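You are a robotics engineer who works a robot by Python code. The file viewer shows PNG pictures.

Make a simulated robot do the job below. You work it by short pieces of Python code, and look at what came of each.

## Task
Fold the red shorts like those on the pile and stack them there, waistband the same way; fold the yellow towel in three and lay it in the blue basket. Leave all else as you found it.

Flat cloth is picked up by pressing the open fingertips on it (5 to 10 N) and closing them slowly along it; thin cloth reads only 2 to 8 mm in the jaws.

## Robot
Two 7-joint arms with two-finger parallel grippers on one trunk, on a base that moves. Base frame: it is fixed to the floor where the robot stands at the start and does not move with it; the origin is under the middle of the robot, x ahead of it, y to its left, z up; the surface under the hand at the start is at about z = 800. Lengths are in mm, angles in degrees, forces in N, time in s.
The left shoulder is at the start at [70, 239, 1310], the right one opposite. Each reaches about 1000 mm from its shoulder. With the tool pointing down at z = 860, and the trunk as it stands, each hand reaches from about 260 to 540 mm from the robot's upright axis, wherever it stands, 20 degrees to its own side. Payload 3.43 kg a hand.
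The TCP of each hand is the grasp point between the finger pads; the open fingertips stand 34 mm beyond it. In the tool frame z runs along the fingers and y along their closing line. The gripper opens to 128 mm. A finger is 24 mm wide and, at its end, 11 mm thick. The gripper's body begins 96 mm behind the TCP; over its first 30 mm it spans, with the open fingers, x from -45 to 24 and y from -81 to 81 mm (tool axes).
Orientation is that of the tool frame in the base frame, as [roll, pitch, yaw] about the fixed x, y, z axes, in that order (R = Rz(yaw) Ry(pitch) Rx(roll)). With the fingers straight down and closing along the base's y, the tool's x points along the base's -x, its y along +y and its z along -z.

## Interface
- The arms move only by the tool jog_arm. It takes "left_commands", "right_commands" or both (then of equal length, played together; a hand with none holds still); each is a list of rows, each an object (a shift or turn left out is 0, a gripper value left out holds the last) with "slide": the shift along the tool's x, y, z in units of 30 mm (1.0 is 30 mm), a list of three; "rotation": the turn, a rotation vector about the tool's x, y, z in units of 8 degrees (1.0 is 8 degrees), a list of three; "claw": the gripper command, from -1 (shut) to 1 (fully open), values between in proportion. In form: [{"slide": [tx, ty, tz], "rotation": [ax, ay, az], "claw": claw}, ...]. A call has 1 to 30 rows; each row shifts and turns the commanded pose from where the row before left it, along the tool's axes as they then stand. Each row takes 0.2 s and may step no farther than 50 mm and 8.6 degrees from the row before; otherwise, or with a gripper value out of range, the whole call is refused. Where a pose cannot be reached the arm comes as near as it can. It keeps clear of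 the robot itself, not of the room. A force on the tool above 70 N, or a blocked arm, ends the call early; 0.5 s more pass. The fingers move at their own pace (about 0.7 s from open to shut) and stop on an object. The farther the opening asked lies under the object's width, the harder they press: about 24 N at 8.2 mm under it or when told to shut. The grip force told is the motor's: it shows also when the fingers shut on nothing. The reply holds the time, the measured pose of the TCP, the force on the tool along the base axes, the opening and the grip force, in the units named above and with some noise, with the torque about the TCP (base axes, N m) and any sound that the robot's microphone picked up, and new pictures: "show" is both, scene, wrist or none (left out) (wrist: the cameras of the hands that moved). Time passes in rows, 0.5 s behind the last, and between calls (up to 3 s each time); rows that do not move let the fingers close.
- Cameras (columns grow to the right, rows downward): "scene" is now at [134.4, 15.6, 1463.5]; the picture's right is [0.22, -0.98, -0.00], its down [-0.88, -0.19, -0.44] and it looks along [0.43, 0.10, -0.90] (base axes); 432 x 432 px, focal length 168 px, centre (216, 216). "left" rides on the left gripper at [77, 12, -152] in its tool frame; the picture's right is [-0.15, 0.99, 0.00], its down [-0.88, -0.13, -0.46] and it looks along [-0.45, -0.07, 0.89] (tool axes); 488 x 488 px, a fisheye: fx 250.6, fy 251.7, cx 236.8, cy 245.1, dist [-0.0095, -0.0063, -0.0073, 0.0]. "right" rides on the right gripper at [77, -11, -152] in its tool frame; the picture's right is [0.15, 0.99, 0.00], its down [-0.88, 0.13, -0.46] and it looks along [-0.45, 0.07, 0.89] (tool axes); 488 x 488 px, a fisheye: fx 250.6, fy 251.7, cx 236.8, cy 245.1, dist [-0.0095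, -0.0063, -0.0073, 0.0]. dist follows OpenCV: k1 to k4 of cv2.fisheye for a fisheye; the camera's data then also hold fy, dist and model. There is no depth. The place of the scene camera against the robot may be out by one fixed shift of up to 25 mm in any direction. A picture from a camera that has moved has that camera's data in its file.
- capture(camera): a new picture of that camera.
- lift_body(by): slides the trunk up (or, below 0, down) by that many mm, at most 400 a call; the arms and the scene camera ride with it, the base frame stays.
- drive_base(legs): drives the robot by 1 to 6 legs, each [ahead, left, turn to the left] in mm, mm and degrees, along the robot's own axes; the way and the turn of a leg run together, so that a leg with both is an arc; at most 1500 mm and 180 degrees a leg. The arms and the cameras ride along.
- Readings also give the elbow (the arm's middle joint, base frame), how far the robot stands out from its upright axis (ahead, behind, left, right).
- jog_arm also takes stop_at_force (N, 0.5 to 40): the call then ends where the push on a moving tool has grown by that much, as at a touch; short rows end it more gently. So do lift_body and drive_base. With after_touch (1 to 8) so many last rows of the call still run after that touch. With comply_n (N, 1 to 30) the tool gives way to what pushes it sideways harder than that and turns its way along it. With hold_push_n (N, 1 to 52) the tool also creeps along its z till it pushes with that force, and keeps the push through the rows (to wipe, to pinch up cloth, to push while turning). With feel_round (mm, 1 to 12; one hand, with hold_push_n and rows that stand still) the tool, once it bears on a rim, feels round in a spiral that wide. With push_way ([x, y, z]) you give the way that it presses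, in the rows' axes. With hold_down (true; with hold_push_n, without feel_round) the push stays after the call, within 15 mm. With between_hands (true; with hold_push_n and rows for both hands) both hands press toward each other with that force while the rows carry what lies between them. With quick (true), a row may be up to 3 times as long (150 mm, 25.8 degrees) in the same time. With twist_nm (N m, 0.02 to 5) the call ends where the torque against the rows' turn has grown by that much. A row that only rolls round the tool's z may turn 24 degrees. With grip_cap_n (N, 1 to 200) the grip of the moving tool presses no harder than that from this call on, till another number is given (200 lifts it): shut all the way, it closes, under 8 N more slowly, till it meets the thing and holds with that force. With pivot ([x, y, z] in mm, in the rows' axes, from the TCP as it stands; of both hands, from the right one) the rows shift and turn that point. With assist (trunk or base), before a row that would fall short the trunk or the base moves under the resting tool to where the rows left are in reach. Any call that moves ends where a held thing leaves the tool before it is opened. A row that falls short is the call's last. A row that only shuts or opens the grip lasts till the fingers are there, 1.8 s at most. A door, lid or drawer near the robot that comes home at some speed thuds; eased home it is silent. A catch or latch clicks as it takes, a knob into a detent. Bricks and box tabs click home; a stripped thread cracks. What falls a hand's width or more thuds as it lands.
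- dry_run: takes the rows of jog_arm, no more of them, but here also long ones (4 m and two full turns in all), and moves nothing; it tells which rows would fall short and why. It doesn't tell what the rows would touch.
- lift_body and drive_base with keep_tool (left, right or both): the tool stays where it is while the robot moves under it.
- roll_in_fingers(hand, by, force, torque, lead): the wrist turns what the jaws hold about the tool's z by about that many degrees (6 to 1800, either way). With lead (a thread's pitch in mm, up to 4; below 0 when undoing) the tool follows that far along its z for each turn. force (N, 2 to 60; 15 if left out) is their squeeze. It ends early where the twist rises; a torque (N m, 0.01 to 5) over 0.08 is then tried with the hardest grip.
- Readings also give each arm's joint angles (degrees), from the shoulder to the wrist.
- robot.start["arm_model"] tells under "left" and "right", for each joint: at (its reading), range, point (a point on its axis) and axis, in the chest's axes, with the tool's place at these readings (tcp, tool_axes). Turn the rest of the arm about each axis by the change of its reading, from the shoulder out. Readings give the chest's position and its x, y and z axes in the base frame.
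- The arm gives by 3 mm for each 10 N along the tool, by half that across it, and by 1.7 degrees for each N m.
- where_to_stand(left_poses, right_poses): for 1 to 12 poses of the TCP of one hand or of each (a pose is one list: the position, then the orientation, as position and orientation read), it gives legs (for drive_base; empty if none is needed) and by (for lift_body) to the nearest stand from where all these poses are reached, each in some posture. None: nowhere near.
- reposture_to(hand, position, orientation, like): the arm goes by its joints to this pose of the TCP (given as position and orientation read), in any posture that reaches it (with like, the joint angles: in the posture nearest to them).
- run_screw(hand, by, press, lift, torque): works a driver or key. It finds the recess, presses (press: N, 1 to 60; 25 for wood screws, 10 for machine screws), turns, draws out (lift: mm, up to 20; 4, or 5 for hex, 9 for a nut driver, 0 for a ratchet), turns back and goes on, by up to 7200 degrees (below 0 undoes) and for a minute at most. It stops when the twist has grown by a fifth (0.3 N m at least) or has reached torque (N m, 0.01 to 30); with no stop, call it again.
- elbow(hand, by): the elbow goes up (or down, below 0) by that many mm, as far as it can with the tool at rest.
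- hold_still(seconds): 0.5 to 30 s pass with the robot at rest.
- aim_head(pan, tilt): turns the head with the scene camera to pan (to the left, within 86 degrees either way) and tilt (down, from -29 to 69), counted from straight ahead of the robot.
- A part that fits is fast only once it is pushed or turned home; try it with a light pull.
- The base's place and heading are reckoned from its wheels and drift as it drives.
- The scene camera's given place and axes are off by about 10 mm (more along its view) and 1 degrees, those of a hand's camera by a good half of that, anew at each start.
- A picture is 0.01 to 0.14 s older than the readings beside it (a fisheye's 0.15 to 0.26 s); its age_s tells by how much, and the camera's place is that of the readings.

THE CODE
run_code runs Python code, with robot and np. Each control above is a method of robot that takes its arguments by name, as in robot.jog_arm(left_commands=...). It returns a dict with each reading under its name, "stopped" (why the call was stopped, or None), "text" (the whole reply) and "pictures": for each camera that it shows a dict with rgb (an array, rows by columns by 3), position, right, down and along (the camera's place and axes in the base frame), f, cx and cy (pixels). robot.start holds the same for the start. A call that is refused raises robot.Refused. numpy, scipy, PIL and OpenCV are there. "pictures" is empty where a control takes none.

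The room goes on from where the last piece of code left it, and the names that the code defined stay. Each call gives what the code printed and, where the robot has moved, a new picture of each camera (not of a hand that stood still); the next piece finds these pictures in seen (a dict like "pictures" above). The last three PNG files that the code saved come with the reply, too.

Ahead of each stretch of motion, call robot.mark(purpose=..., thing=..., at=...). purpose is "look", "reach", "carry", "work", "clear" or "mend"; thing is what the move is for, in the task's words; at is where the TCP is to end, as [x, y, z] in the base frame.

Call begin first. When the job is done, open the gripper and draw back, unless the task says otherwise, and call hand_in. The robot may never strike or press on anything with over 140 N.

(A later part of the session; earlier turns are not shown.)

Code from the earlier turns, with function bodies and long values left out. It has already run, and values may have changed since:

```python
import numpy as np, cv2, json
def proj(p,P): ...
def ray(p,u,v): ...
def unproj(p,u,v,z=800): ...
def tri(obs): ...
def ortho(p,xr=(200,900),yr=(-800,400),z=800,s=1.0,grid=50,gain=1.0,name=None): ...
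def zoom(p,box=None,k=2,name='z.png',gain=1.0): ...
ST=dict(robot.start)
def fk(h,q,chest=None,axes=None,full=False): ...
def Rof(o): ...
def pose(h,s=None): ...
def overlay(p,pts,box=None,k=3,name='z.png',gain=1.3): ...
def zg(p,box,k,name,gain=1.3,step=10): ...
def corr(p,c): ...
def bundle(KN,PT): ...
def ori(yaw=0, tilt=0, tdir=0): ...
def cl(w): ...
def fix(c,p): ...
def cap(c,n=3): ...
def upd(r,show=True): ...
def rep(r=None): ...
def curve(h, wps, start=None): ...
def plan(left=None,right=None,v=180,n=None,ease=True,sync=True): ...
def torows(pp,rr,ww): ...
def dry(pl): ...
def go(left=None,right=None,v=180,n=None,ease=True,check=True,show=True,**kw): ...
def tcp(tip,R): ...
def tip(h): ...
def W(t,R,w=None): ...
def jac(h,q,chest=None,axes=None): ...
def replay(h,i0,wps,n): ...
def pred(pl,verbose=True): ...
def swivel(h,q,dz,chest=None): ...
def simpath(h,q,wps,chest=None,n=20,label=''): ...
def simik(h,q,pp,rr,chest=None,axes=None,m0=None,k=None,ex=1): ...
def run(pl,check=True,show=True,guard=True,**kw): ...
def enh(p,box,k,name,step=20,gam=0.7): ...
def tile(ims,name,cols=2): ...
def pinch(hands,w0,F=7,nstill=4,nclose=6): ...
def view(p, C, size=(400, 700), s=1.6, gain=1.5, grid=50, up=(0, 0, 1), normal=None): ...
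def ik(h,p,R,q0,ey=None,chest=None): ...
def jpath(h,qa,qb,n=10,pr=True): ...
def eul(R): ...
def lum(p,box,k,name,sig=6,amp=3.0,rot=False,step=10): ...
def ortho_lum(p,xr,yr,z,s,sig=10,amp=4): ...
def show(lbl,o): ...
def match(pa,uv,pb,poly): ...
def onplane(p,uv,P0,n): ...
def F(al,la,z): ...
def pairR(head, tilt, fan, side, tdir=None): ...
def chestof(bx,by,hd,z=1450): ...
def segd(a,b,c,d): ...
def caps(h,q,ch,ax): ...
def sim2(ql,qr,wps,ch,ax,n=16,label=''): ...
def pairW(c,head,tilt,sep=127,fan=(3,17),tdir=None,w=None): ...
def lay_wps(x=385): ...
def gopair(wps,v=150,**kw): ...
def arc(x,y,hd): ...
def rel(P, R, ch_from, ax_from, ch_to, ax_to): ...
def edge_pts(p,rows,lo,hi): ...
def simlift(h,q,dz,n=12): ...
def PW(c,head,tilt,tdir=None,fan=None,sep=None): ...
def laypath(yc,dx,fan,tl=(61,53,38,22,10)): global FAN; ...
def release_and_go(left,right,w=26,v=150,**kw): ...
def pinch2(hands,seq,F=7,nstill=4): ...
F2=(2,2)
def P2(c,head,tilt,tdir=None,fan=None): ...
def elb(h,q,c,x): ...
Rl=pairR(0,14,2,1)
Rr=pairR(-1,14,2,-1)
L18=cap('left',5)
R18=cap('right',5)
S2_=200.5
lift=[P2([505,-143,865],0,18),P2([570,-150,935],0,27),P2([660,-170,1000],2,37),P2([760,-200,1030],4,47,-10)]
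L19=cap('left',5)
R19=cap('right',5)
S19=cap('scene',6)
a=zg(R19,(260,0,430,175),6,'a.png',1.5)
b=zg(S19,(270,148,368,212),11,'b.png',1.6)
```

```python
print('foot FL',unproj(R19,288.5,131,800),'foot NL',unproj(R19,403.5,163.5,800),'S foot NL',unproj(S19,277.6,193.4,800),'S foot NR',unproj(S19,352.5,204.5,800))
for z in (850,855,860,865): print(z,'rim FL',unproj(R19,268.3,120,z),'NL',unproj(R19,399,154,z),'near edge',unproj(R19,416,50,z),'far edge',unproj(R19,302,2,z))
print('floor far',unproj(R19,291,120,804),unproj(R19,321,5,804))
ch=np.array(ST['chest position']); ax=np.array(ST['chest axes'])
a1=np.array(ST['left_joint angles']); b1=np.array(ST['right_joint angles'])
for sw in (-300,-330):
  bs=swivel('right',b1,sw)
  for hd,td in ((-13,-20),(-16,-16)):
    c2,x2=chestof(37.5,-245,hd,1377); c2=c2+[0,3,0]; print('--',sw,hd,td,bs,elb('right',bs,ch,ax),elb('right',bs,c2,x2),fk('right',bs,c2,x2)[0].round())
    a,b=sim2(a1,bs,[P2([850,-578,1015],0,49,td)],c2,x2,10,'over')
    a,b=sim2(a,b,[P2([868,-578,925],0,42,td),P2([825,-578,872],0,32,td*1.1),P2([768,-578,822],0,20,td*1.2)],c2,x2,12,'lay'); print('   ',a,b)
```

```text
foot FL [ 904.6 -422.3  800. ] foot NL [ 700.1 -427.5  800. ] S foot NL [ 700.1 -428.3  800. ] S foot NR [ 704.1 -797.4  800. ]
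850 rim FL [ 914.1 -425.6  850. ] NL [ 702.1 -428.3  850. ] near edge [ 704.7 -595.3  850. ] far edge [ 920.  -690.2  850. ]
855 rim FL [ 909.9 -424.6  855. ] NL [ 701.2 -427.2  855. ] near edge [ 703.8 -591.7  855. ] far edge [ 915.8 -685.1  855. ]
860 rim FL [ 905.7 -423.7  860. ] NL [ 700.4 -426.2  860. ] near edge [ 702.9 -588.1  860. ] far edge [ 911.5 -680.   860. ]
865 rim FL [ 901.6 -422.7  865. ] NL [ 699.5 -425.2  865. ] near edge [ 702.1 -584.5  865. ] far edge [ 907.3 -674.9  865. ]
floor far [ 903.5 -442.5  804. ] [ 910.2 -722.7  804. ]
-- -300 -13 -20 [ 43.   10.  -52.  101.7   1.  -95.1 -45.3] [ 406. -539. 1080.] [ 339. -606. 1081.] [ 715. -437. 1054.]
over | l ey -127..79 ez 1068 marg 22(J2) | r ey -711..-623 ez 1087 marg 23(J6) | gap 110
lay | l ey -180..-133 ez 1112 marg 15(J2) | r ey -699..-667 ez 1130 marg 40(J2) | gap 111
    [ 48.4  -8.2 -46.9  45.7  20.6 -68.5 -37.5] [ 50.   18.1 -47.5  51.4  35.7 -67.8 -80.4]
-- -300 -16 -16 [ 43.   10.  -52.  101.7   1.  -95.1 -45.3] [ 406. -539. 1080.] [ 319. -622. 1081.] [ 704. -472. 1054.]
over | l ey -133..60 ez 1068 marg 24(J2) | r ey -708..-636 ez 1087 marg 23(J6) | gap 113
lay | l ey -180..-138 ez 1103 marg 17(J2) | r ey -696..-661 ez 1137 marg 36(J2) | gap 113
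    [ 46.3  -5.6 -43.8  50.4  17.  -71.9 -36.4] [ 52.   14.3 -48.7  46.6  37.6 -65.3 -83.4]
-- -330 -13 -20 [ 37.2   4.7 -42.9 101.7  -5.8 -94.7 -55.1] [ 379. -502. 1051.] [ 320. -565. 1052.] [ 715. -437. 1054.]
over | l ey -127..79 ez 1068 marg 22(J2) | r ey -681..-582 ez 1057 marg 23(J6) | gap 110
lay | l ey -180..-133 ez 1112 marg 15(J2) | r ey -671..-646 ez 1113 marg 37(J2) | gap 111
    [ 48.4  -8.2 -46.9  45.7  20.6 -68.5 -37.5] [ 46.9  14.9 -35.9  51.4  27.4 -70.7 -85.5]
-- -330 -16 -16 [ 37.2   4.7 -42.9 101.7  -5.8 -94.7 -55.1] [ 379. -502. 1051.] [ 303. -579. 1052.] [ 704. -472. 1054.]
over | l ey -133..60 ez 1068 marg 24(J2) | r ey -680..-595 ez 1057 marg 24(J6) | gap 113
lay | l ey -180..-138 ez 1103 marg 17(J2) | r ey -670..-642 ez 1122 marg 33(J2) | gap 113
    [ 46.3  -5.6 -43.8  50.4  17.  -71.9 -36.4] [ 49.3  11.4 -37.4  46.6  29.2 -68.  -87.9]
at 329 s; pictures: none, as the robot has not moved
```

```python
over=P2([850,-578,1012],0.8,49,-18)
robot.mark(purpose='carry',thing='yellow towel',at=over[1][0].tolist())
r=upd(robot.elbow(hand='right',by=-335))
assert ST['right_elbow'][2]<1075 and ST['right_elbow'][1]>-530
r=upd(robot.drive_base(legs=[[0,0,-13.5]]))
print(tip('left'),tip('right'))
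pl=plan(left=[over[0]],right=[over[1]],v=130); res=pred(pl); print(dry(pl))
```

```text
t 332.2 stopped None base [37.4, -245.1, -1.5] chest [42.1, -242.3, 1376.6] out [740.0, 300.0, 510.0, 320.0]
  left [729.8, -95.7, 1046.2] [134.0, 11.6, 88.0] F [0.9, -0.8, -1.2] w 13.5 g 21.7 elb [354.0, 175.0, 1071.0] q [33.9, 28.5, -38.7, 114.1, 19.1, -80.0, -38.5]
  right [744.4, -298.2, 1047.4] [-134.4, -8.8, -89.0] F [0.5, 4.4, 1.6] w 10.5 g 22.7 elb [373.0, -494.0, 1045.0] q [36.1, 3.3, -41.0, 101.5, -7.5, -94.5, -57.3]
  > stops so far: 1
t 334.0 stopped None base [37.5, -244.1, -14.9] chest [42.3, -244.1, 1376.6] out [740.0, 300.0, 510.0, 320.0]
  left [745.2, -261.1, 1045.9] [134.0, 11.6, 74.7] F [0.7, -0.6, -1.9] w 13.5 g 21.2 elb [442.0, 89.0, 1070.0] q [33.9, 28.4, -38.7, 114.1, 18.9, -79.9, -38.4]
  right [712.1, -461.5, 1046.7] [-134.4, -8.8, -102.5] F [1.3, 3.4, 1.3] w 10.5 g 23.0 elb [306.0, -566.0, 1045.0] q [36.1, 3.3, -41.1, 101.5, -7.6, -94.5, -57.3]
  > stops so far: 1
[ 767.5 -272.1 1022.8] [ 735.  -470.3 1023.2]
left elbow y -127.0 82.0 zmin 1067.0 end [ 480. -127. 1100.] q [ 47.   1. -45.  77.   2. -71. -29.] margin [101.  24. 102.  31. 146.  35. 134.]
right elbow y -674.0 -569.0 zmin 1047.0 end [ 329. -674. 1114.] q [ 47.  16. -33.  75.  14. -65. -78.] margin [102.  27. 106.  43. 150.  21.  94.]
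every row is in reach
at 334 s; pictures: scene, right, left
```

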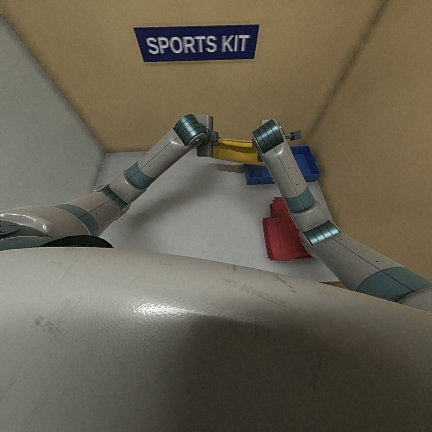

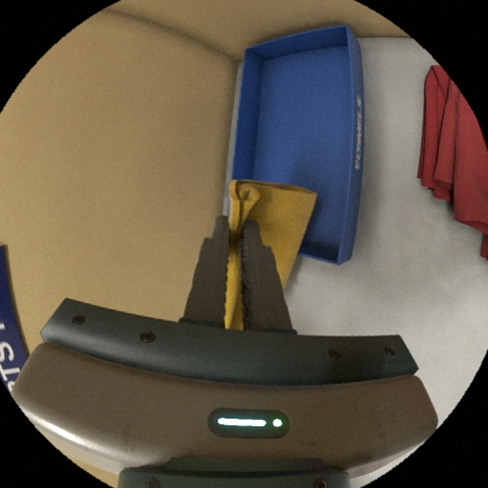

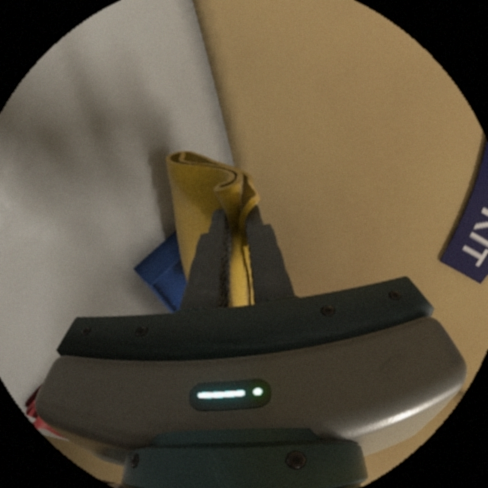

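```python
R20=cap('right',6); S20=cap('scene',8); L20=cap('left',4)
ortho(R20,(660,980),(-860,-380),860,2.2,20,1.5,'a.png'); ortho(R20,(660,980),(-860,-380),800,2.2,20,1.5,'b.png')
zg(S20,(245,112,315,165),12,'c.png',1.6)
p,R=pose('right'); 
for k in (77,100,120,140): print(k,proj(S20,p+R@[k,-11,-152]))
```

```text
77 [293.2 137.2]
100 [301.3 137.1]
120 [308.4 137. ]
140 [315.7 136.9]
at 334 s; pictures: a.png, b.png, c.png
```

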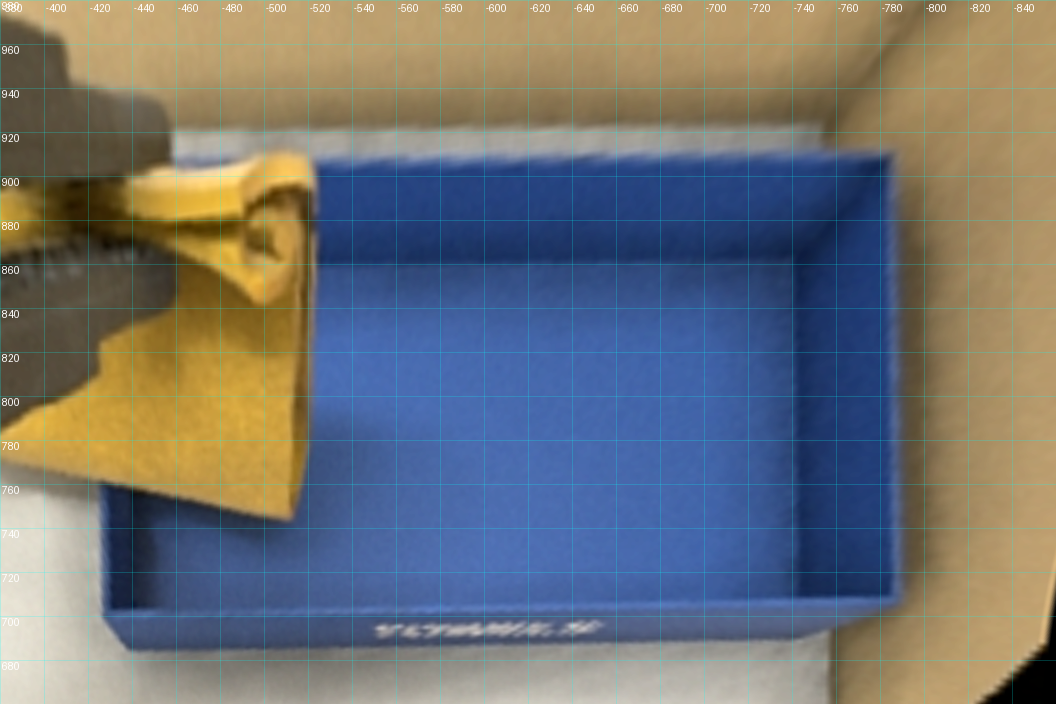

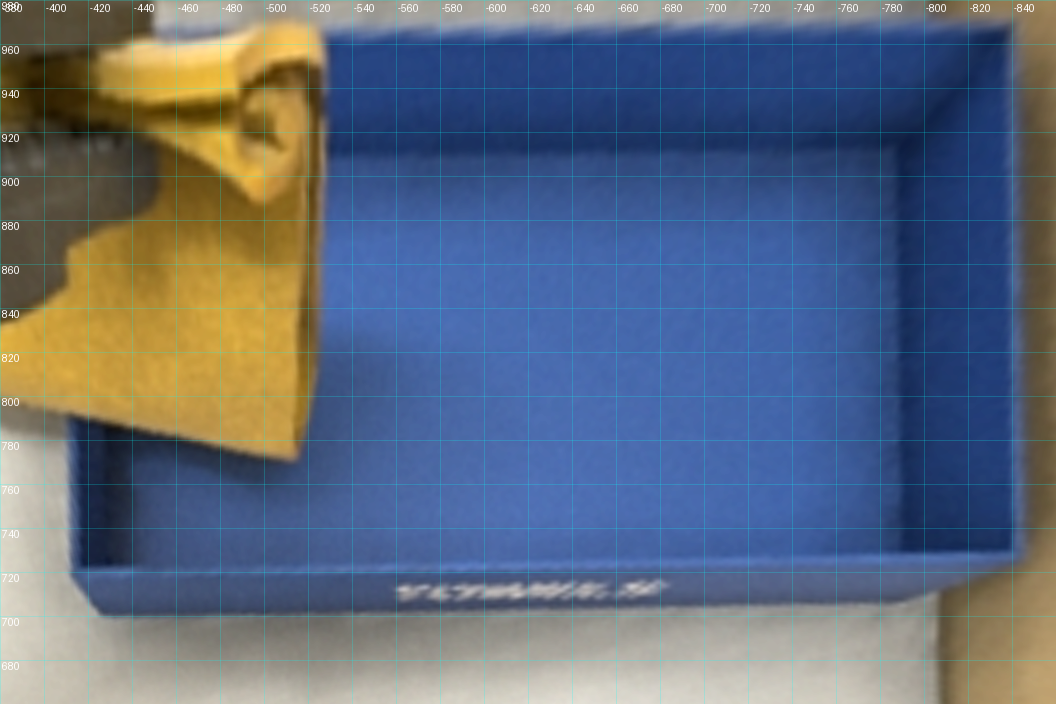

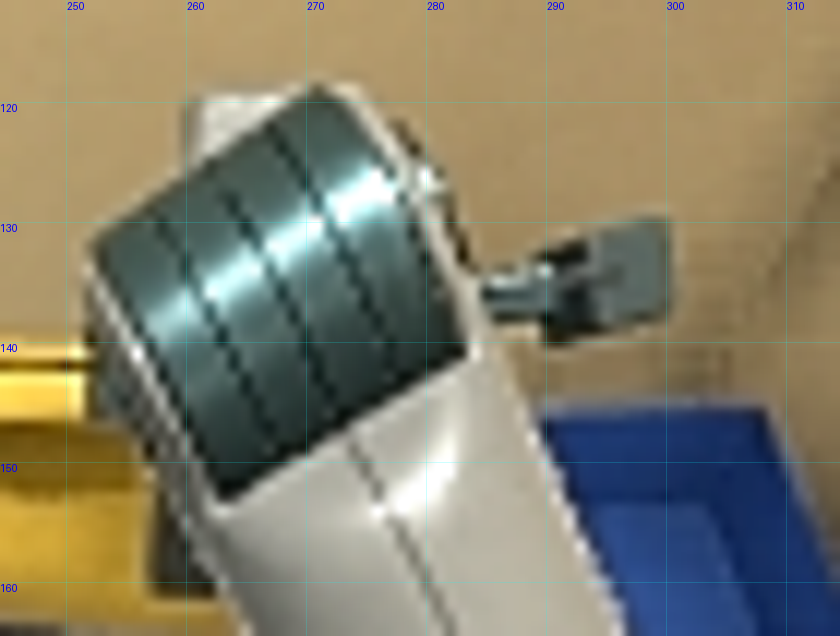

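```python
YB=-583; HB=0.8
ov=[P2([815,-490,1015],-3,49,-21),P2([872,YB,985],HB,48,-18),P2([884,YB,945],HB,45,-18)]
pl=plan(left=[w[0] for w in ov],right=[w[1] for w in ov],v=120); res=pred(pl); print(dry(pl))
lay=[P2([872,YB,915],HB,42,-18),P2([835,YB,872],HB,34,-19),P2([797,YB,840],HB,25,-21),P2([775,YB,827],HB,21,-22)]
ch=np.array(ST['chest position']); ax=np.array(ST['chest axes'])
print(sim2(res['left'][0][-1],res['right'][0][-1],lay,ch,ax,12,'lay'))
robot.mark(purpose='carry',thing='yellow towel',at=lay[-1][1][0].tolist())
r=run(pl); print(tip('left'),tip('right'))
L21=cap('left',5); R21=cap('right',5); S21=cap('scene',6)
a=zoom(L21,(70,110,310,330),4,'a.png',1.6); b=zoom(R21,(170,90,410,310),4,'b.png',1.3); tile([a,b],'a.png',2)
zoom(S21,(220,110,350,210),8,'b.png',1.3)
```

```text
left elbow y -152.0 83.0 zmin 1067.0 end [ 484. -152. 1115.] q [ 49.  -2. -44.  59.   5. -61. -31.] margin [101.  21. 103.  31. 145.  35. 134.]
right elbow y -663.0 -568.0 zmin 1047.0 end [ 362. -644. 1133.] q [ 51.  11. -35.  55.  16. -55. -82.] margin [102.  27. 106.  43. 148.  21.  90.]
every row is in reach
lay | l ey -181..-156 ez 1109 marg 17(J2) | r ey -645..-638 ez 1120 marg 34(J2) | gap 112
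(array([ 47.6,  -6.5, -45.2,  48.9,  18.3, -69.9, -35.7]), array([ 48.9,  11.9, -34.9,  47.6,  26.5, -68.7, -88.7]))
t 338.1 stopped None base [37.5, -244.1, -14.9] chest [43.3, -246.0, 1376.6] out [950.0, 300.0, 310.0, 390.0]
  left [860.0, -474.8, 968.6] [136.1, 14.5, 84.0] F [1.1, -1.2, -1.6] w 13.5 g 21.4 elb [483.0, -152.0, 1114.0] q [49.0, -1.9, -44.4, 59.8, 4.3, -60.5, -31.1]
  right [862.5, -677.0, 969.3] [-136.8, -11.7, -93.3] F [1.0, 3.9, 1.6] w 10.2 g 22.6 elb [360.0, -648.0, 1132.0] q [51.2, 11.8, -35.8, 55.3, 15.8, -55.0, -80.3]
  > left joints allow a turn about the tool's z of: [210.0, -90.0]
  > right joints allow a turn about the tool's z of: [230.0, -150.0]
  > stops so far: 1
[ 882.8 -483.4  944.9] [ 885.4 -683.4  945. ]
at 339 s; pictures: scene, right, left, a.png, b.png
```

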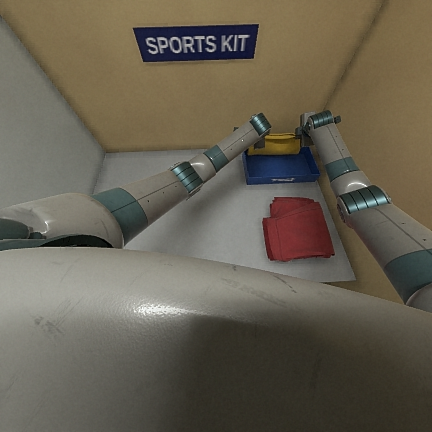

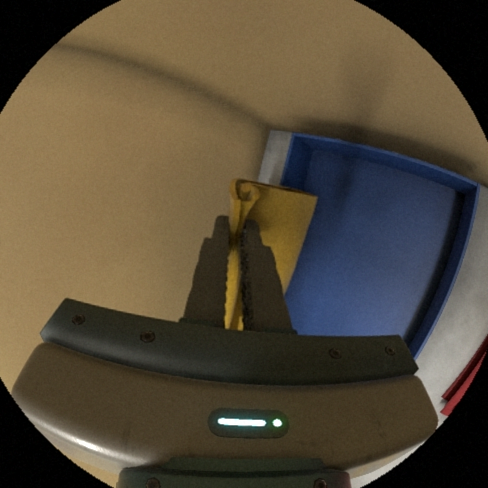

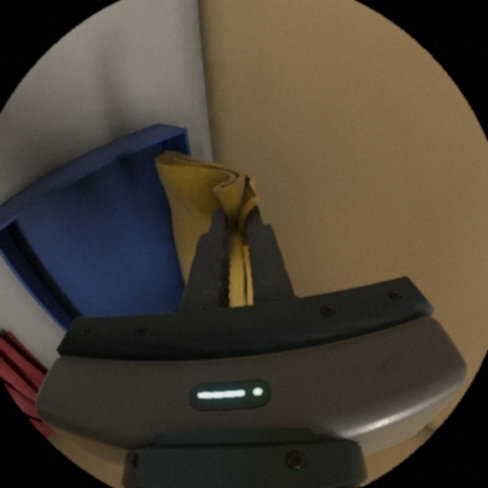

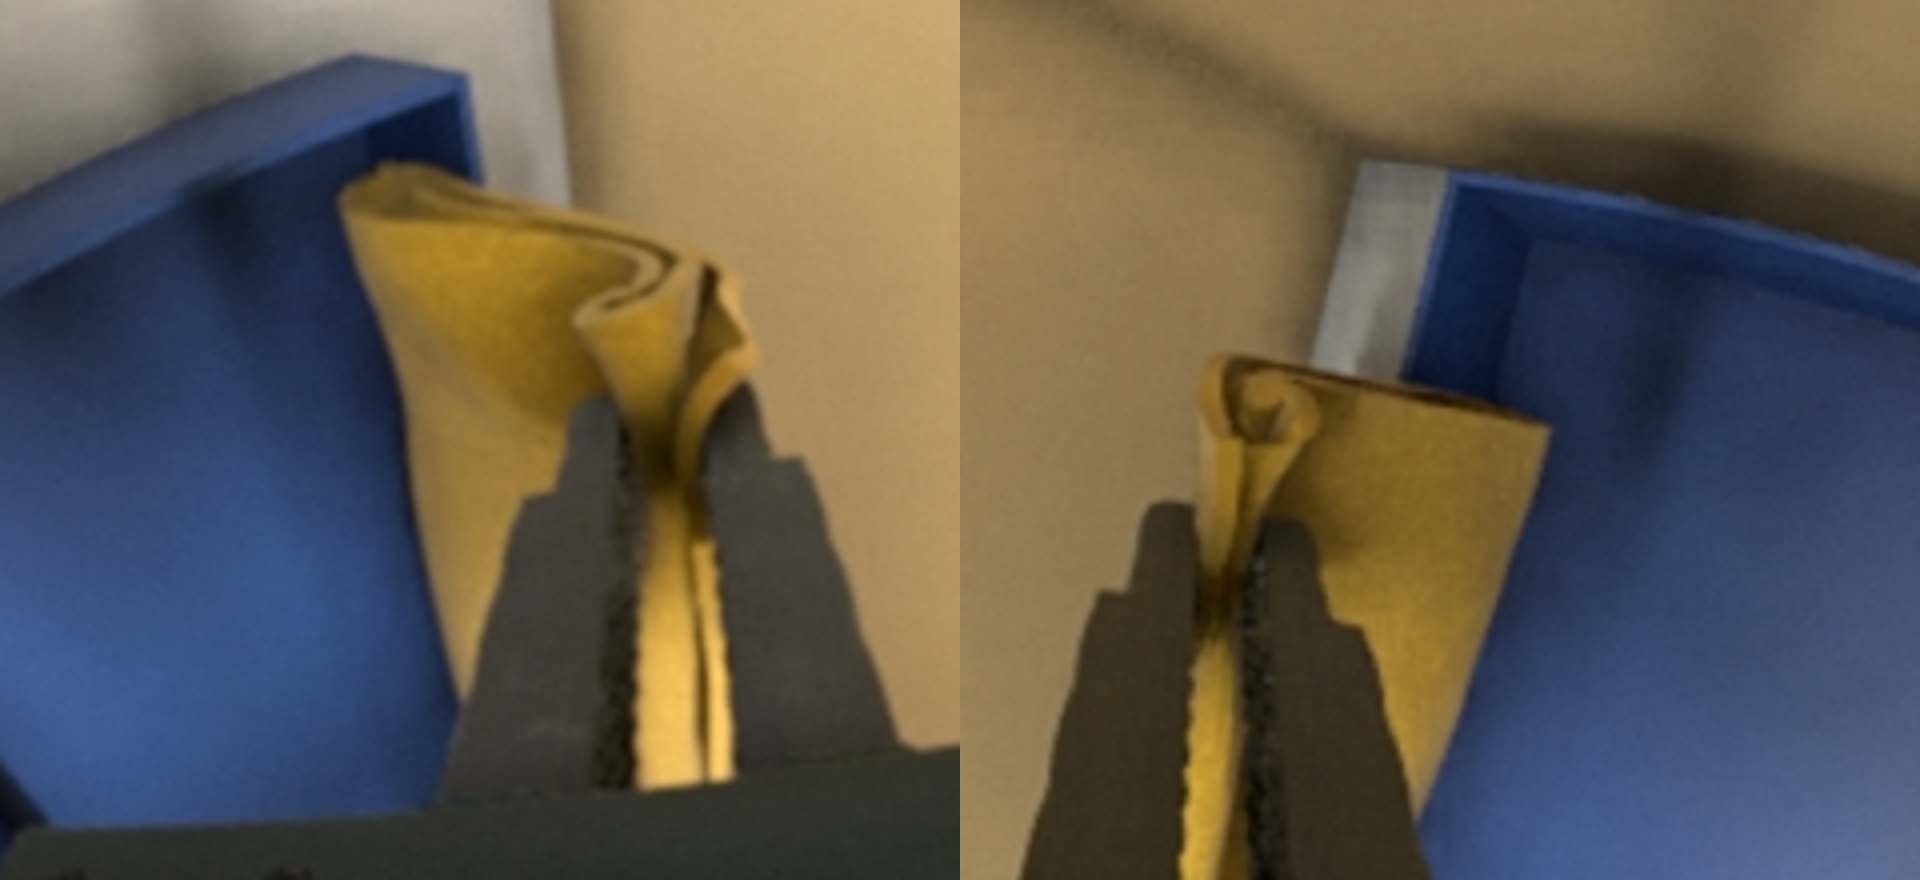

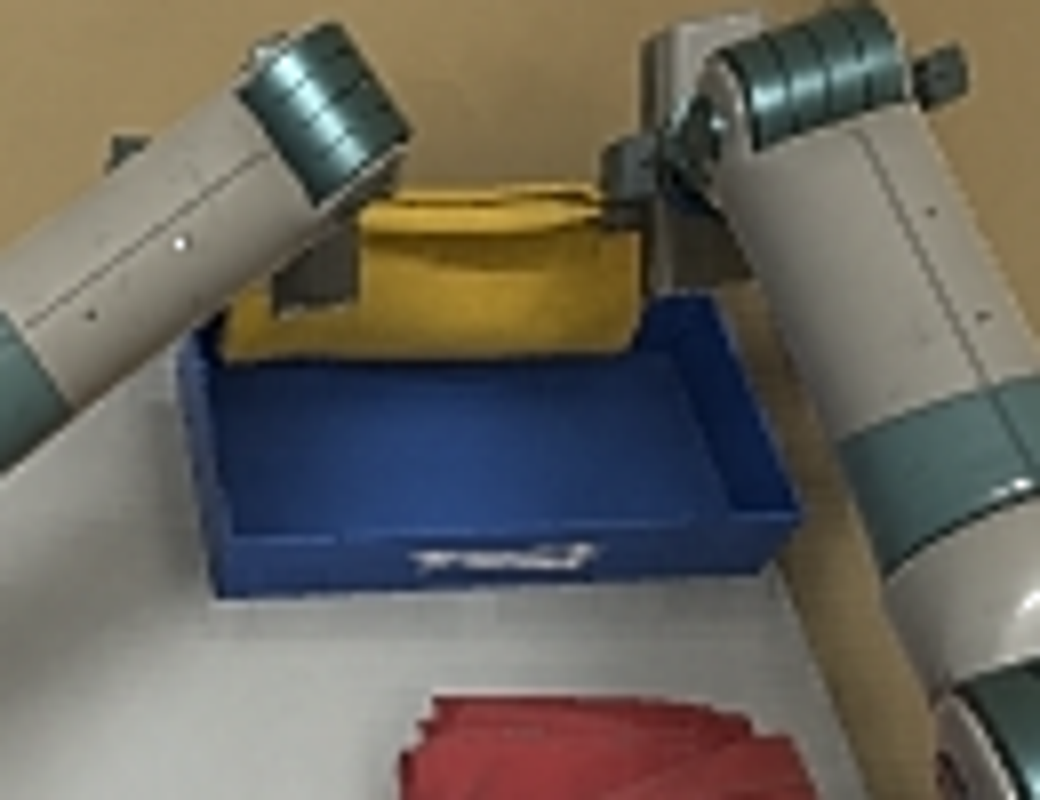

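```python
YB=-588
lay=[P2([872,-586,915],HB,42,-18),P2([835,YB,872],HB,34,-19),P2([797,YB,840],HB,25,-21),P2([775,YB,828],HB,21,-22)]
r=gopair(lay,v=80); print(tip('left'),tip('right'))
L22=cap('left',5); R22=cap('right',5); S22=cap('scene',6)
a=zoom(L22,(120,100,400,330),3.4,'a.png',1.7); b=zoom(R22,(70,90,350,320),3.4,'b.png',1.4); tile([a,b],'a.png',2)
a=ortho(L22,(680,940),(-560,-400),812,3.2,20,1.7); b=ortho(R22,(680,940),(-820,-620),812,3.2,20,1.4); tile([a,b],'o.png',2)
```

```text
left elbow y -181.0 -154.0 zmin 1107.0 end [ 465. -181. 1107.] q [ 47.  -6. -45.  51.  18. -71. -35.] margin [113.  17. 102.  49. 146.  44. 137.]
right elbow y -654.0 -647.0 zmin 1118.0 end [ 347. -654. 1118.] q [ 49.  13. -36.  50.  27. -70. -88.] margin [115.  35. 111.  48. 137.  45.  84.]
t 342.5 stopped None base [37.5, -244.1, -14.9] chest [42.9, -246.2, 1376.5] out [850.0, 300.0, 300.0, 400.0]
  left [762.3, -481.4, 859.7] [160.4, 9.8, 88.9] F [0.6, -1.6, -0.5] w 13.5 g 21.1 elb [459.0, -184.0, 1103.0] q [46.4, -7.0, -42.6, 51.0, 15.7, -71.5, -36.3]
  right [764.6, -685.7, 859.9] [-160.2, -6.1, -89.9] F [1.0, 2.2, 1.2] w 10.2 g 22.6 elb [343.0, -656.0, 1116.0] q [48.2, 13.4, -36.0, 50.8, 27.2, -69.5, -87.5]
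  > left joints allow a turn about the tool's z of: [160.0, -90.0]
  > right joints allow a turn about the tool's z of: [300.0, -90.0]
  > stops so far: 1
[ 773.6 -487.1  828.1] [ 776.1 -689.1  828.1]
at 343 s; pictures: scene, right, left, b.png, a.png, o.png
```

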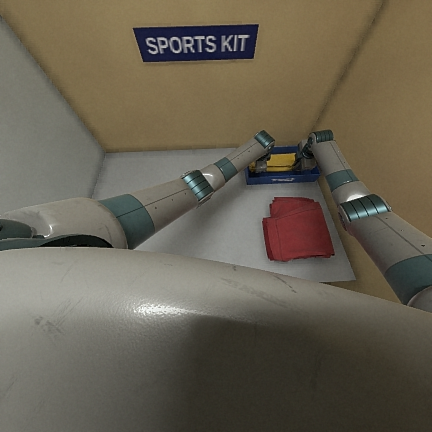

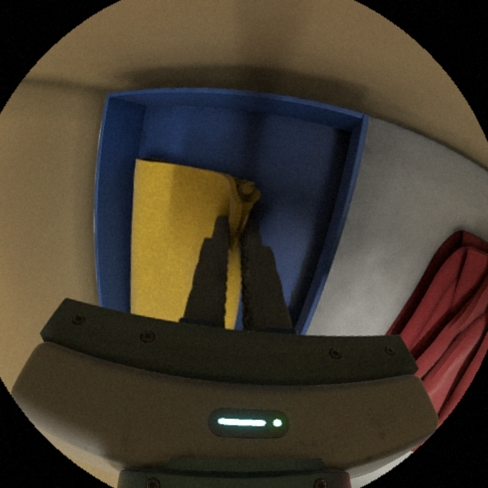

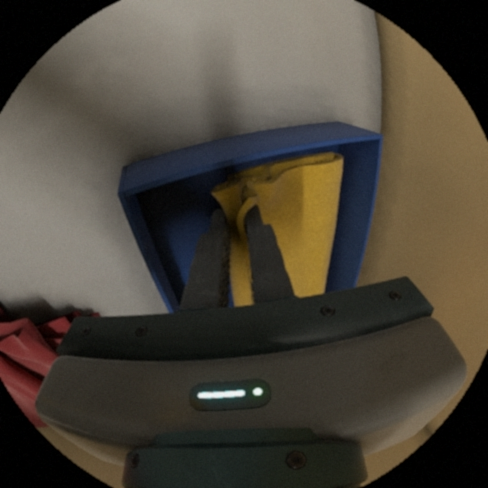

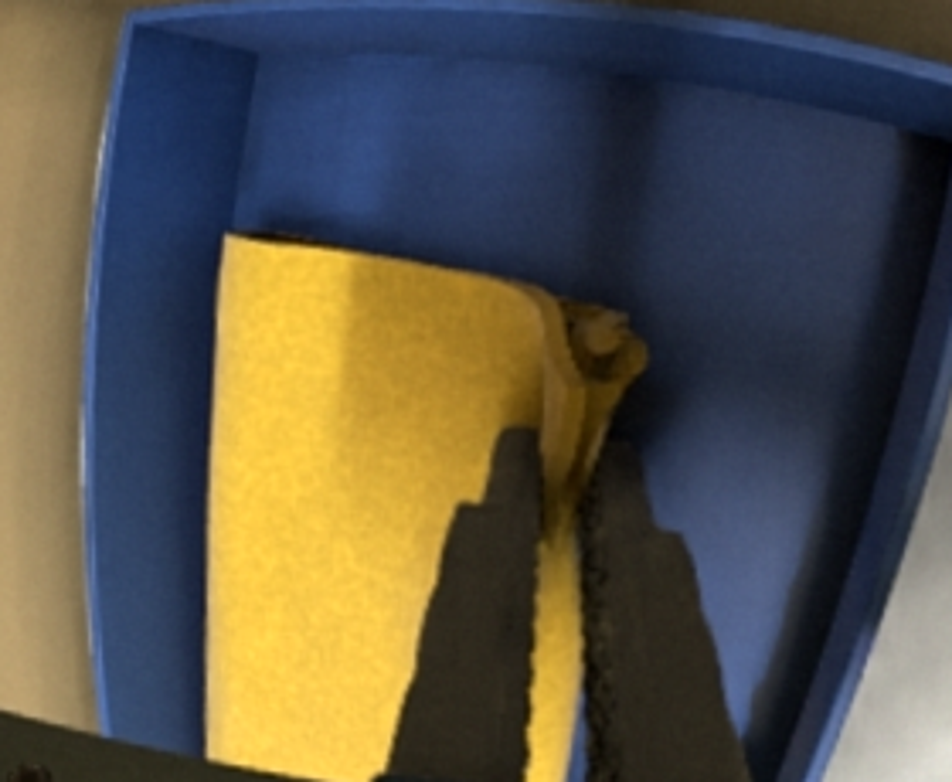

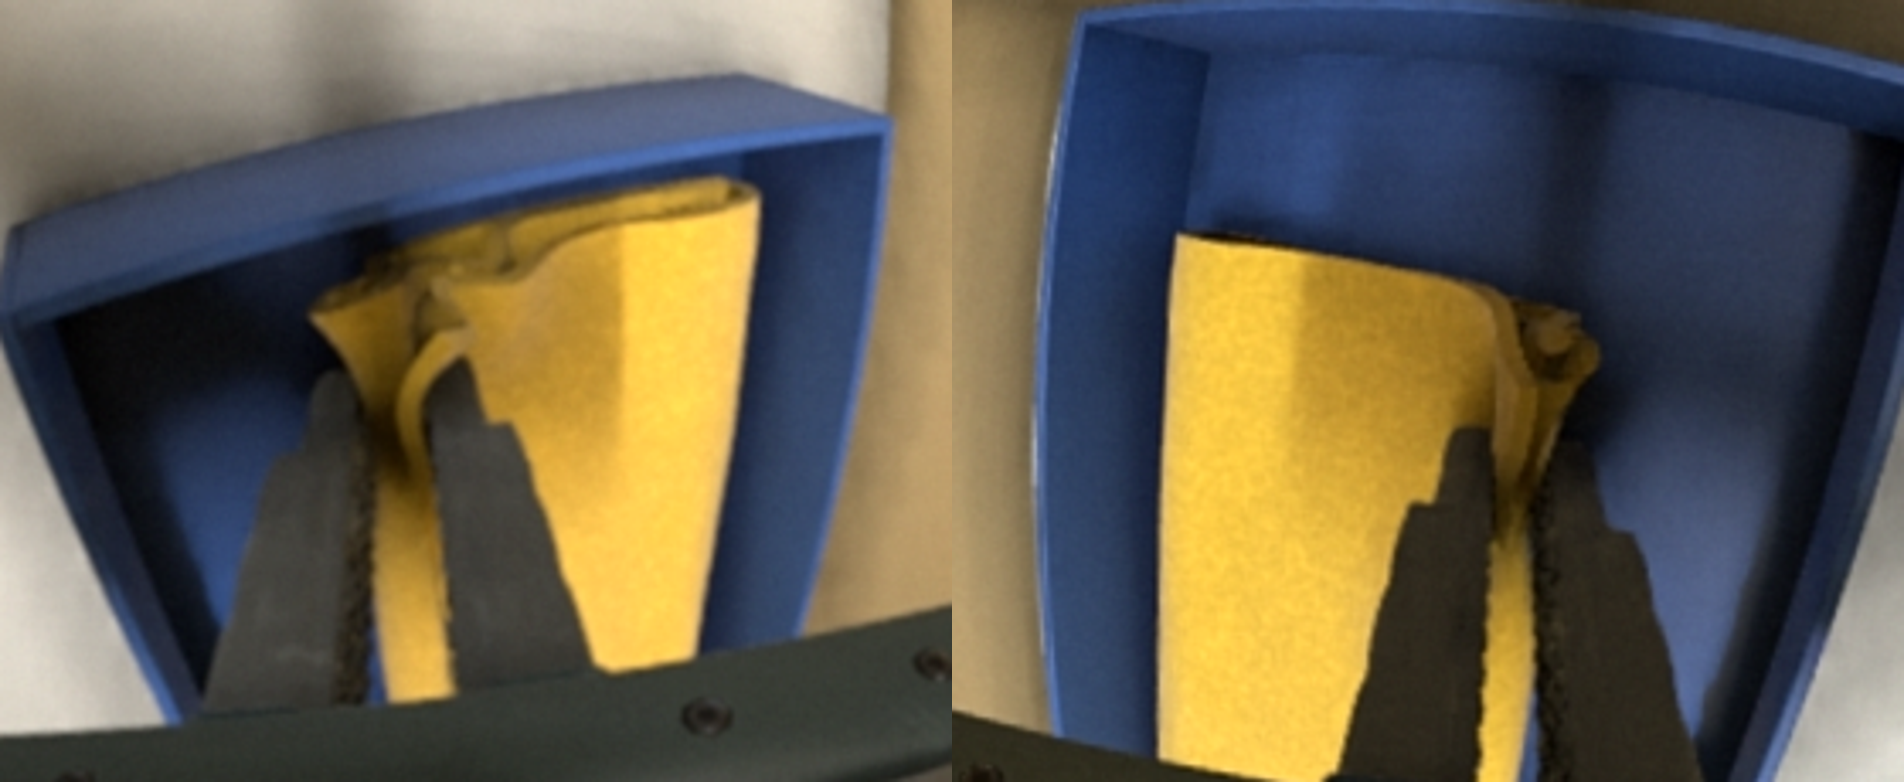

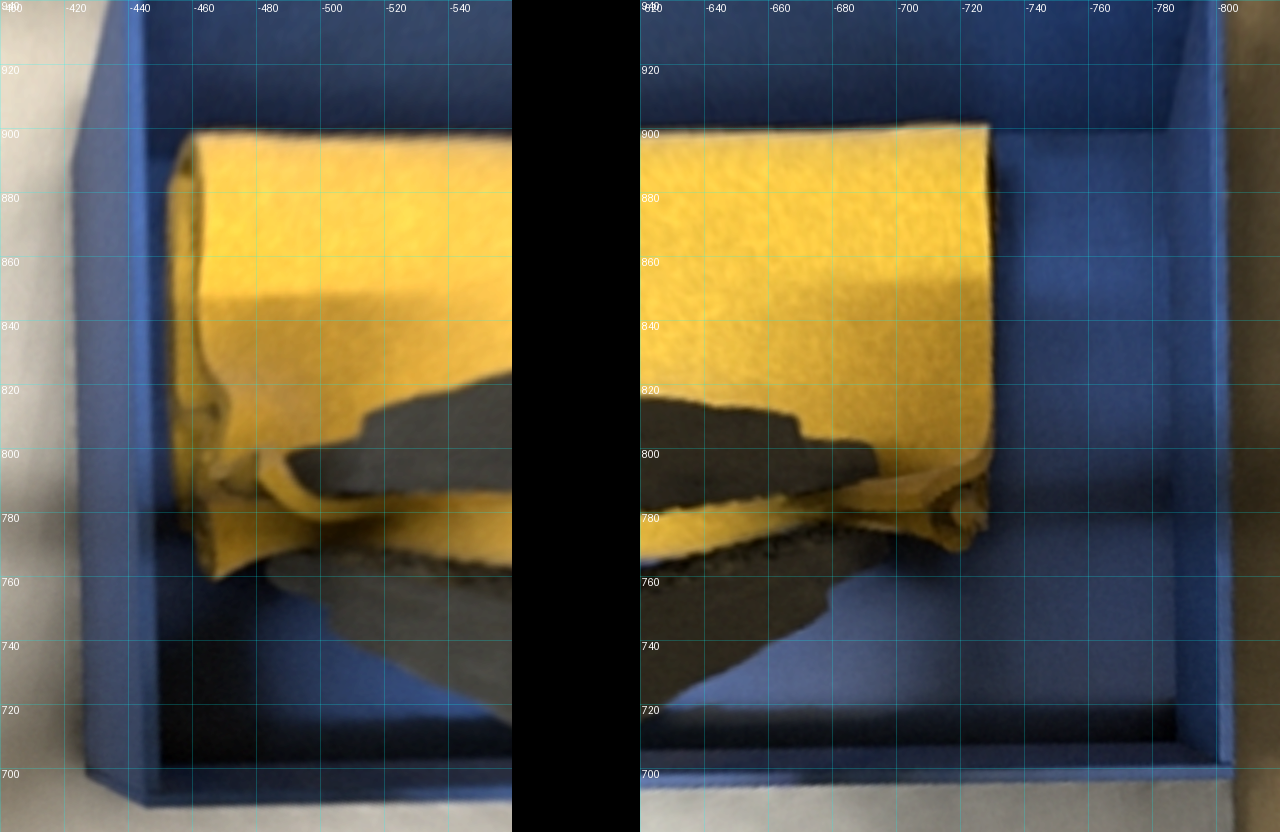

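```python
robot.mark(purpose='carry',thing='yellow towel',at=P2([765,YB,824],HB,21,-22)[1][0].tolist())
pl=plan(left=[P2([765,YB,825],HB,21,-22)[0]],right=[P2([765,YB,825],HB,21,-22)[1]],v=40,n=2); r=run(pl,show=False)
wa=pairW([765,YB,850],HB,19,S2_,F2,-24,40); wb=pairW([765,YB+6,925],HB,24,S2_,F2,-24,40)
robot.mark(purpose='clear',thing='yellow towel',at=wb[1][0].tolist())
r=release_and_go([wa[0],wb[0]],[wa[1],wb[1]],40,90); print(tip('left'),tip('right'))
L23=cap('left',6); R23=cap('right',6); S23=cap('scene',6)
a=zoom(L23,(150,100,370,330),4,'a.png',1.7); b=zoom(R23,(110,90,330,320),4,'b.png',1.4); tile([a,b],'a.png',2)
zoom(S23,(235,130,330,200),10,'b.png',1.4)
a=ortho(L23,(680,940),(-600,-400),815,3.2,20,1.7); b=ortho(R23,(680,940),(-820,-580),815,3.2,20,1.4); tile([a,b],'o.png',2)
```

```text
left elbow y -180.0 -153.0 zmin 1099.0 end [ 474. -153. 1103.] q [ 47.  -2. -43.  70.  18. -85. -33.] margin [112.  17. 104.  51. 146.  30. 136.]
right elbow y -685.0 -661.0 zmin 1113.0 end [ 332. -685. 1122.] q [ 48.  18. -35.  70.  27. -83. -82.] margin [114.  37. 111.  51. 136.  32.  85.]
t 346.2 stopped None base [37.5, -244.1, -14.9] chest [42.8, -246.2, 1376.6] out [850.0, 300.0, 310.0, 430.0]
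  left [751.3, -474.5, 956.0] [158.1, 11.8, 88.0] F [0.5, 0.4, -0.6] w 39.5 g 0.1 elb [468.0, -156.0, 1099.0] q [46.1, -3.1, -41.4, 70.7, 16.5, -85.4, -34.0]
  right [754.6, -677.6, 956.2] [-158.8, -8.1, -90.1] F [0.6, 1.2, 0.5] w 40.2 g 0.0 elb [333.0, -681.0, 1121.0] q [48.4, 17.0, -34.6, 69.0, 25.9, -84.1, -82.6]
  > left joints allow a turn about the tool's z of: [170.0, -80.0]
  > right joints allow a turn about the tool's z of: [240.0, -110.0]
  > stops so far: 1
[ 763.7 -481.4  925.1] [ 766.9 -682.1  924.8]
at 346 s; pictures: scene, right, left, a.png, b.png, o.png
```

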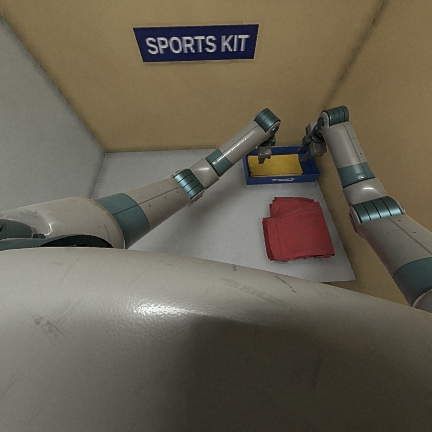

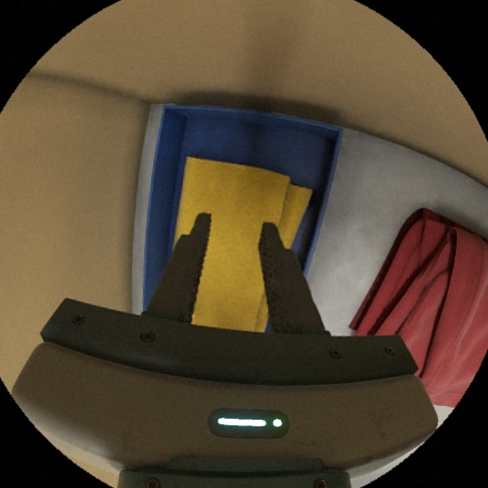

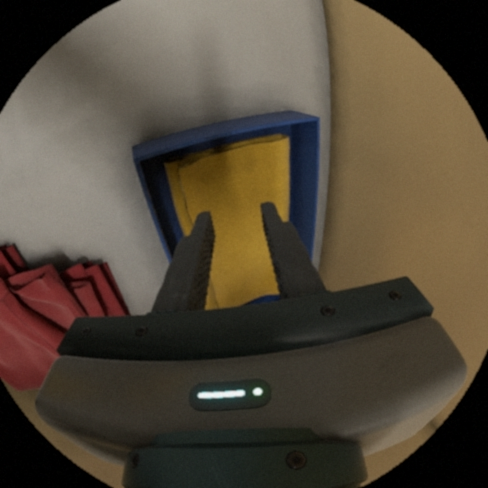

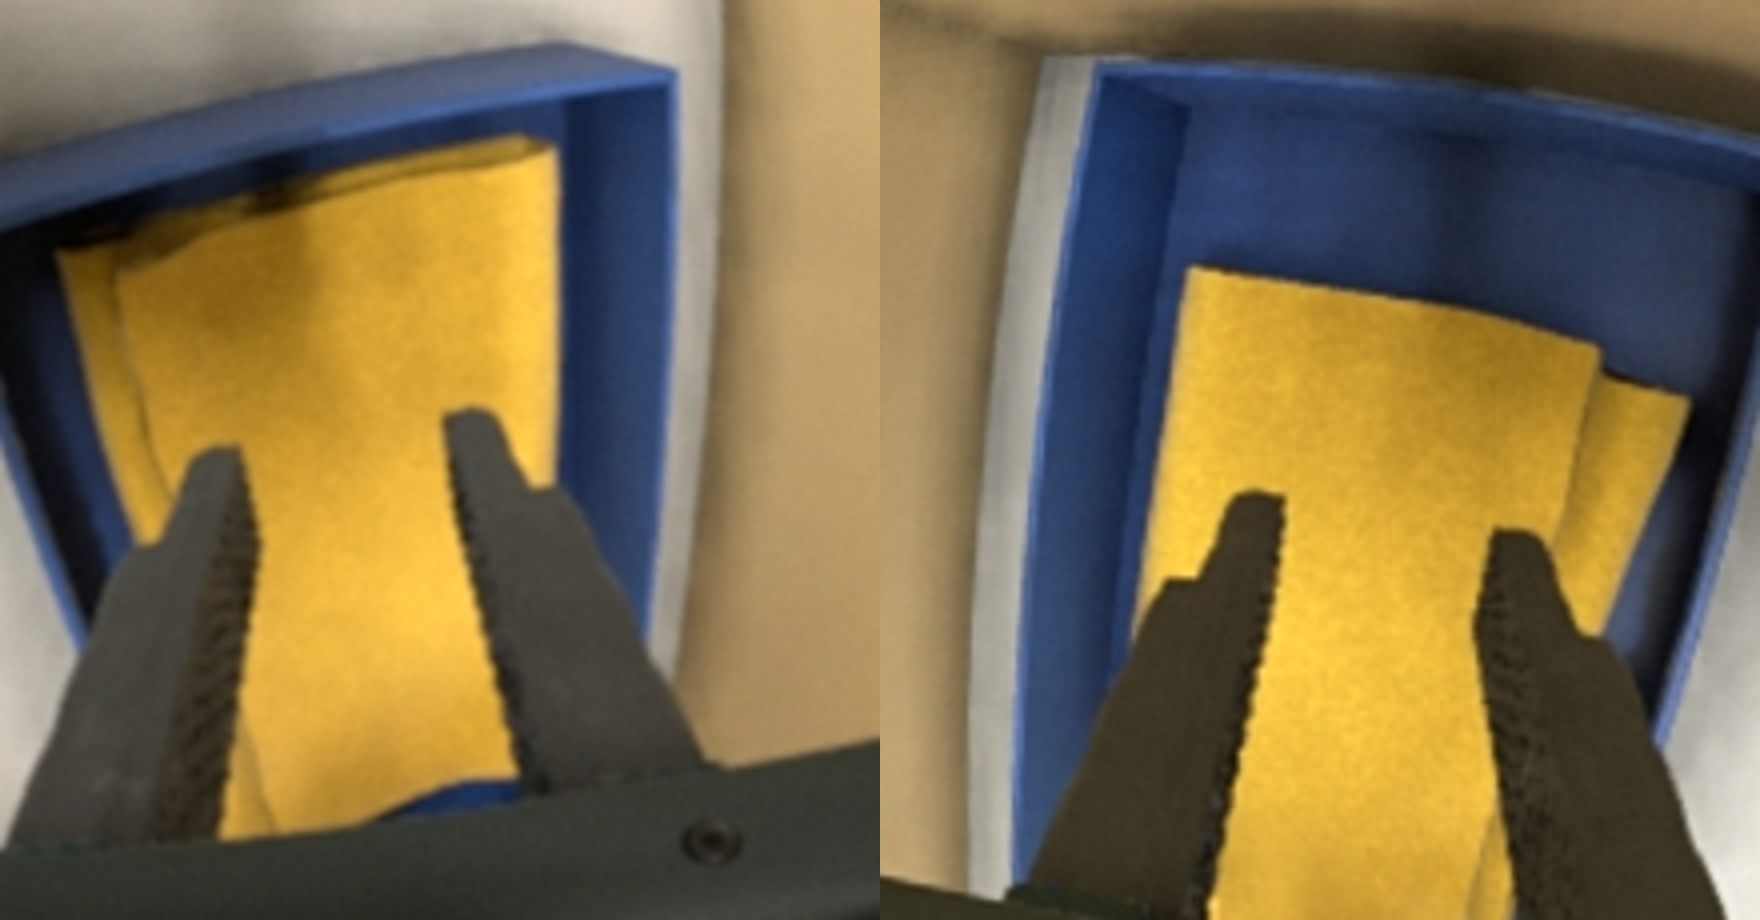

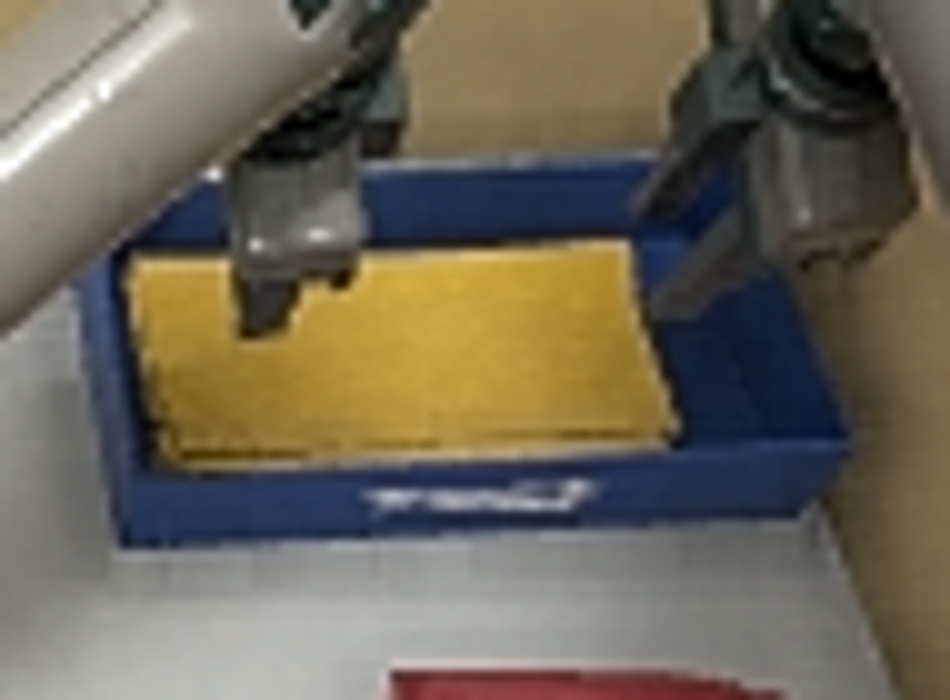

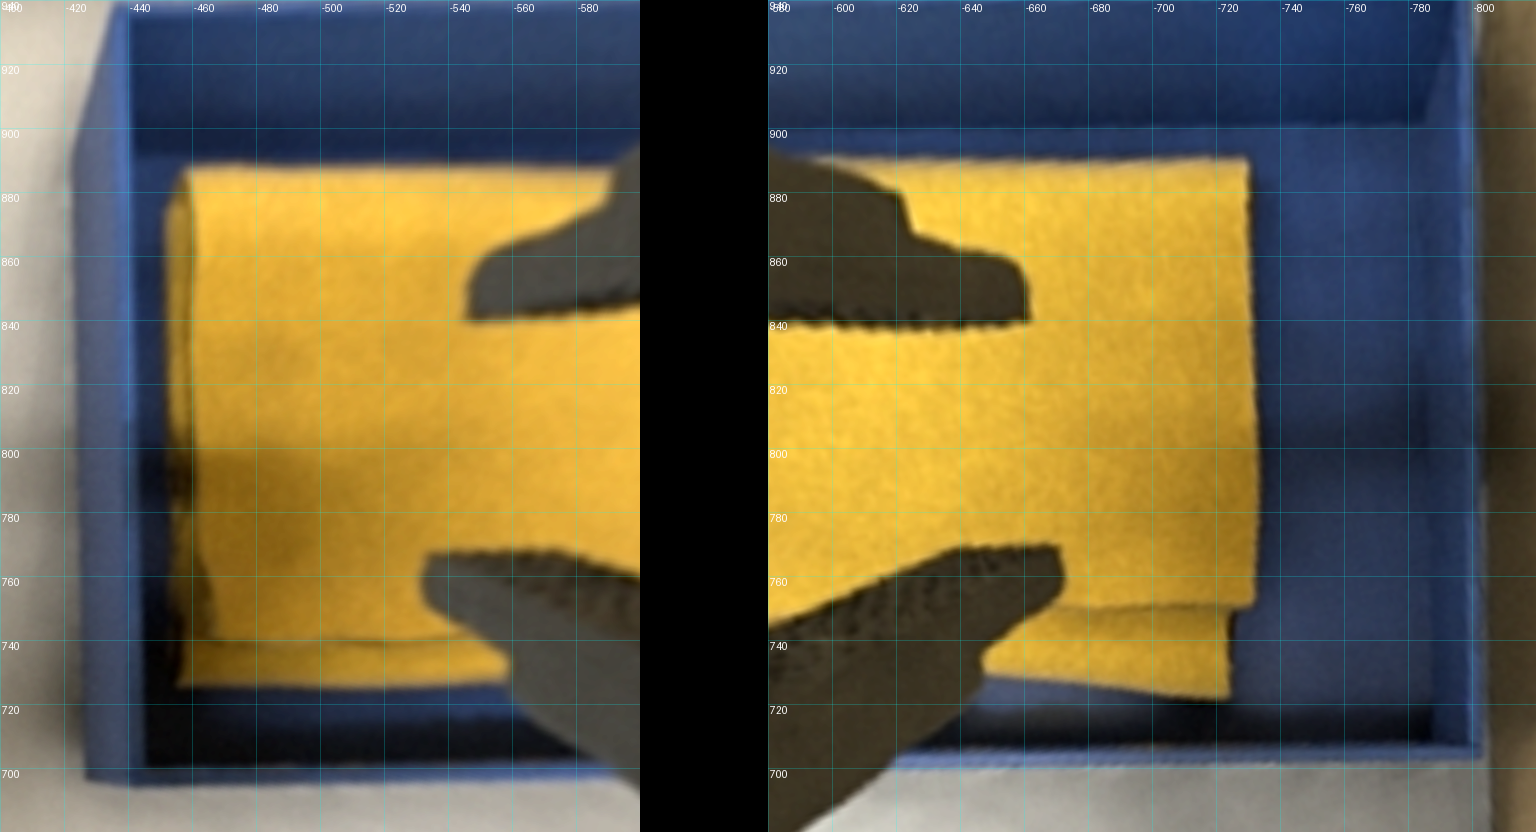

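```python
wl=[W([750,-400,985],pairR(-4,30,2,1,-20),55),W([680,-150,1020],pairR(-10,40,2,1,-12),70)]
wr=[W([755,-605,990],pairR(-4,32,2,-1,-20),55),W([680,-385,1030],pairR(-10,44,2,-1,-12),70)]
pl=plan(left=wl,right=wr,v=160); res=pred(pl); print(dry(pl))
robot.mark(purpose='clear',thing='yellow towel',at=wr[-1][0].tolist())
r=run(pl)
S24=cap('scene',8); R24=cap('right',6)
zoom(S24,(225,125,365,285),6.5,'a.png',1.3); ortho(R24,(260,940),(-830,-380),860,1.5,50,1.3,'b.png')
```

```text
left elbow y -149.0 182.0 zmin 1066.0 end [ 400.  182. 1085.] q [ 26.  41. -35. 132.  23. -94. -37.] margin [ 92.  21. 106.  12. 141.  16. 135.]
right elbow y -680.0 -552.0 zmin 1035.0 end [ 298. -552. 1035.] q [  34.    2.  -47.  111.   -3. -100.  -48.] margin [100.  25. 100.  33. 139.  15.  91.]
every row is in reach
t 350.7 stopped None base [37.5, -244.1, -14.9] chest [41.7, -242.9, 1376.7] out [690.0, 300.0, 580.0, 310.0]
  left [659.1, -144.0, 1045.3] [140.2, 3.1, 78.2] F [0.8, 0.3, -1.3] w 70.5 g 0.0 elb [393.0, 175.0, 1075.0] q [24.5, 39.0, -32.5, 131.8, 21.9, -94.8, -38.6]
  right [656.8, -380.8, 1054.7] [-136.0, 0.1, -99.4] F [1.6, 2.0, 1.7] w 69.2 g 0.1 elb [295.0, -552.0, 1034.0] q [34.0, 2.3, -46.9, 111.2, -3.1, -99.8, -47.9]
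  > left joints allow a turn about the tool's z of: [200.0, -140.0]
  > right joints allow a turn about the tool's z of: [40.0, -220.0]
  > stops so far: 1
at 351 s; pictures: scene, right, left, a.png, b.png
```

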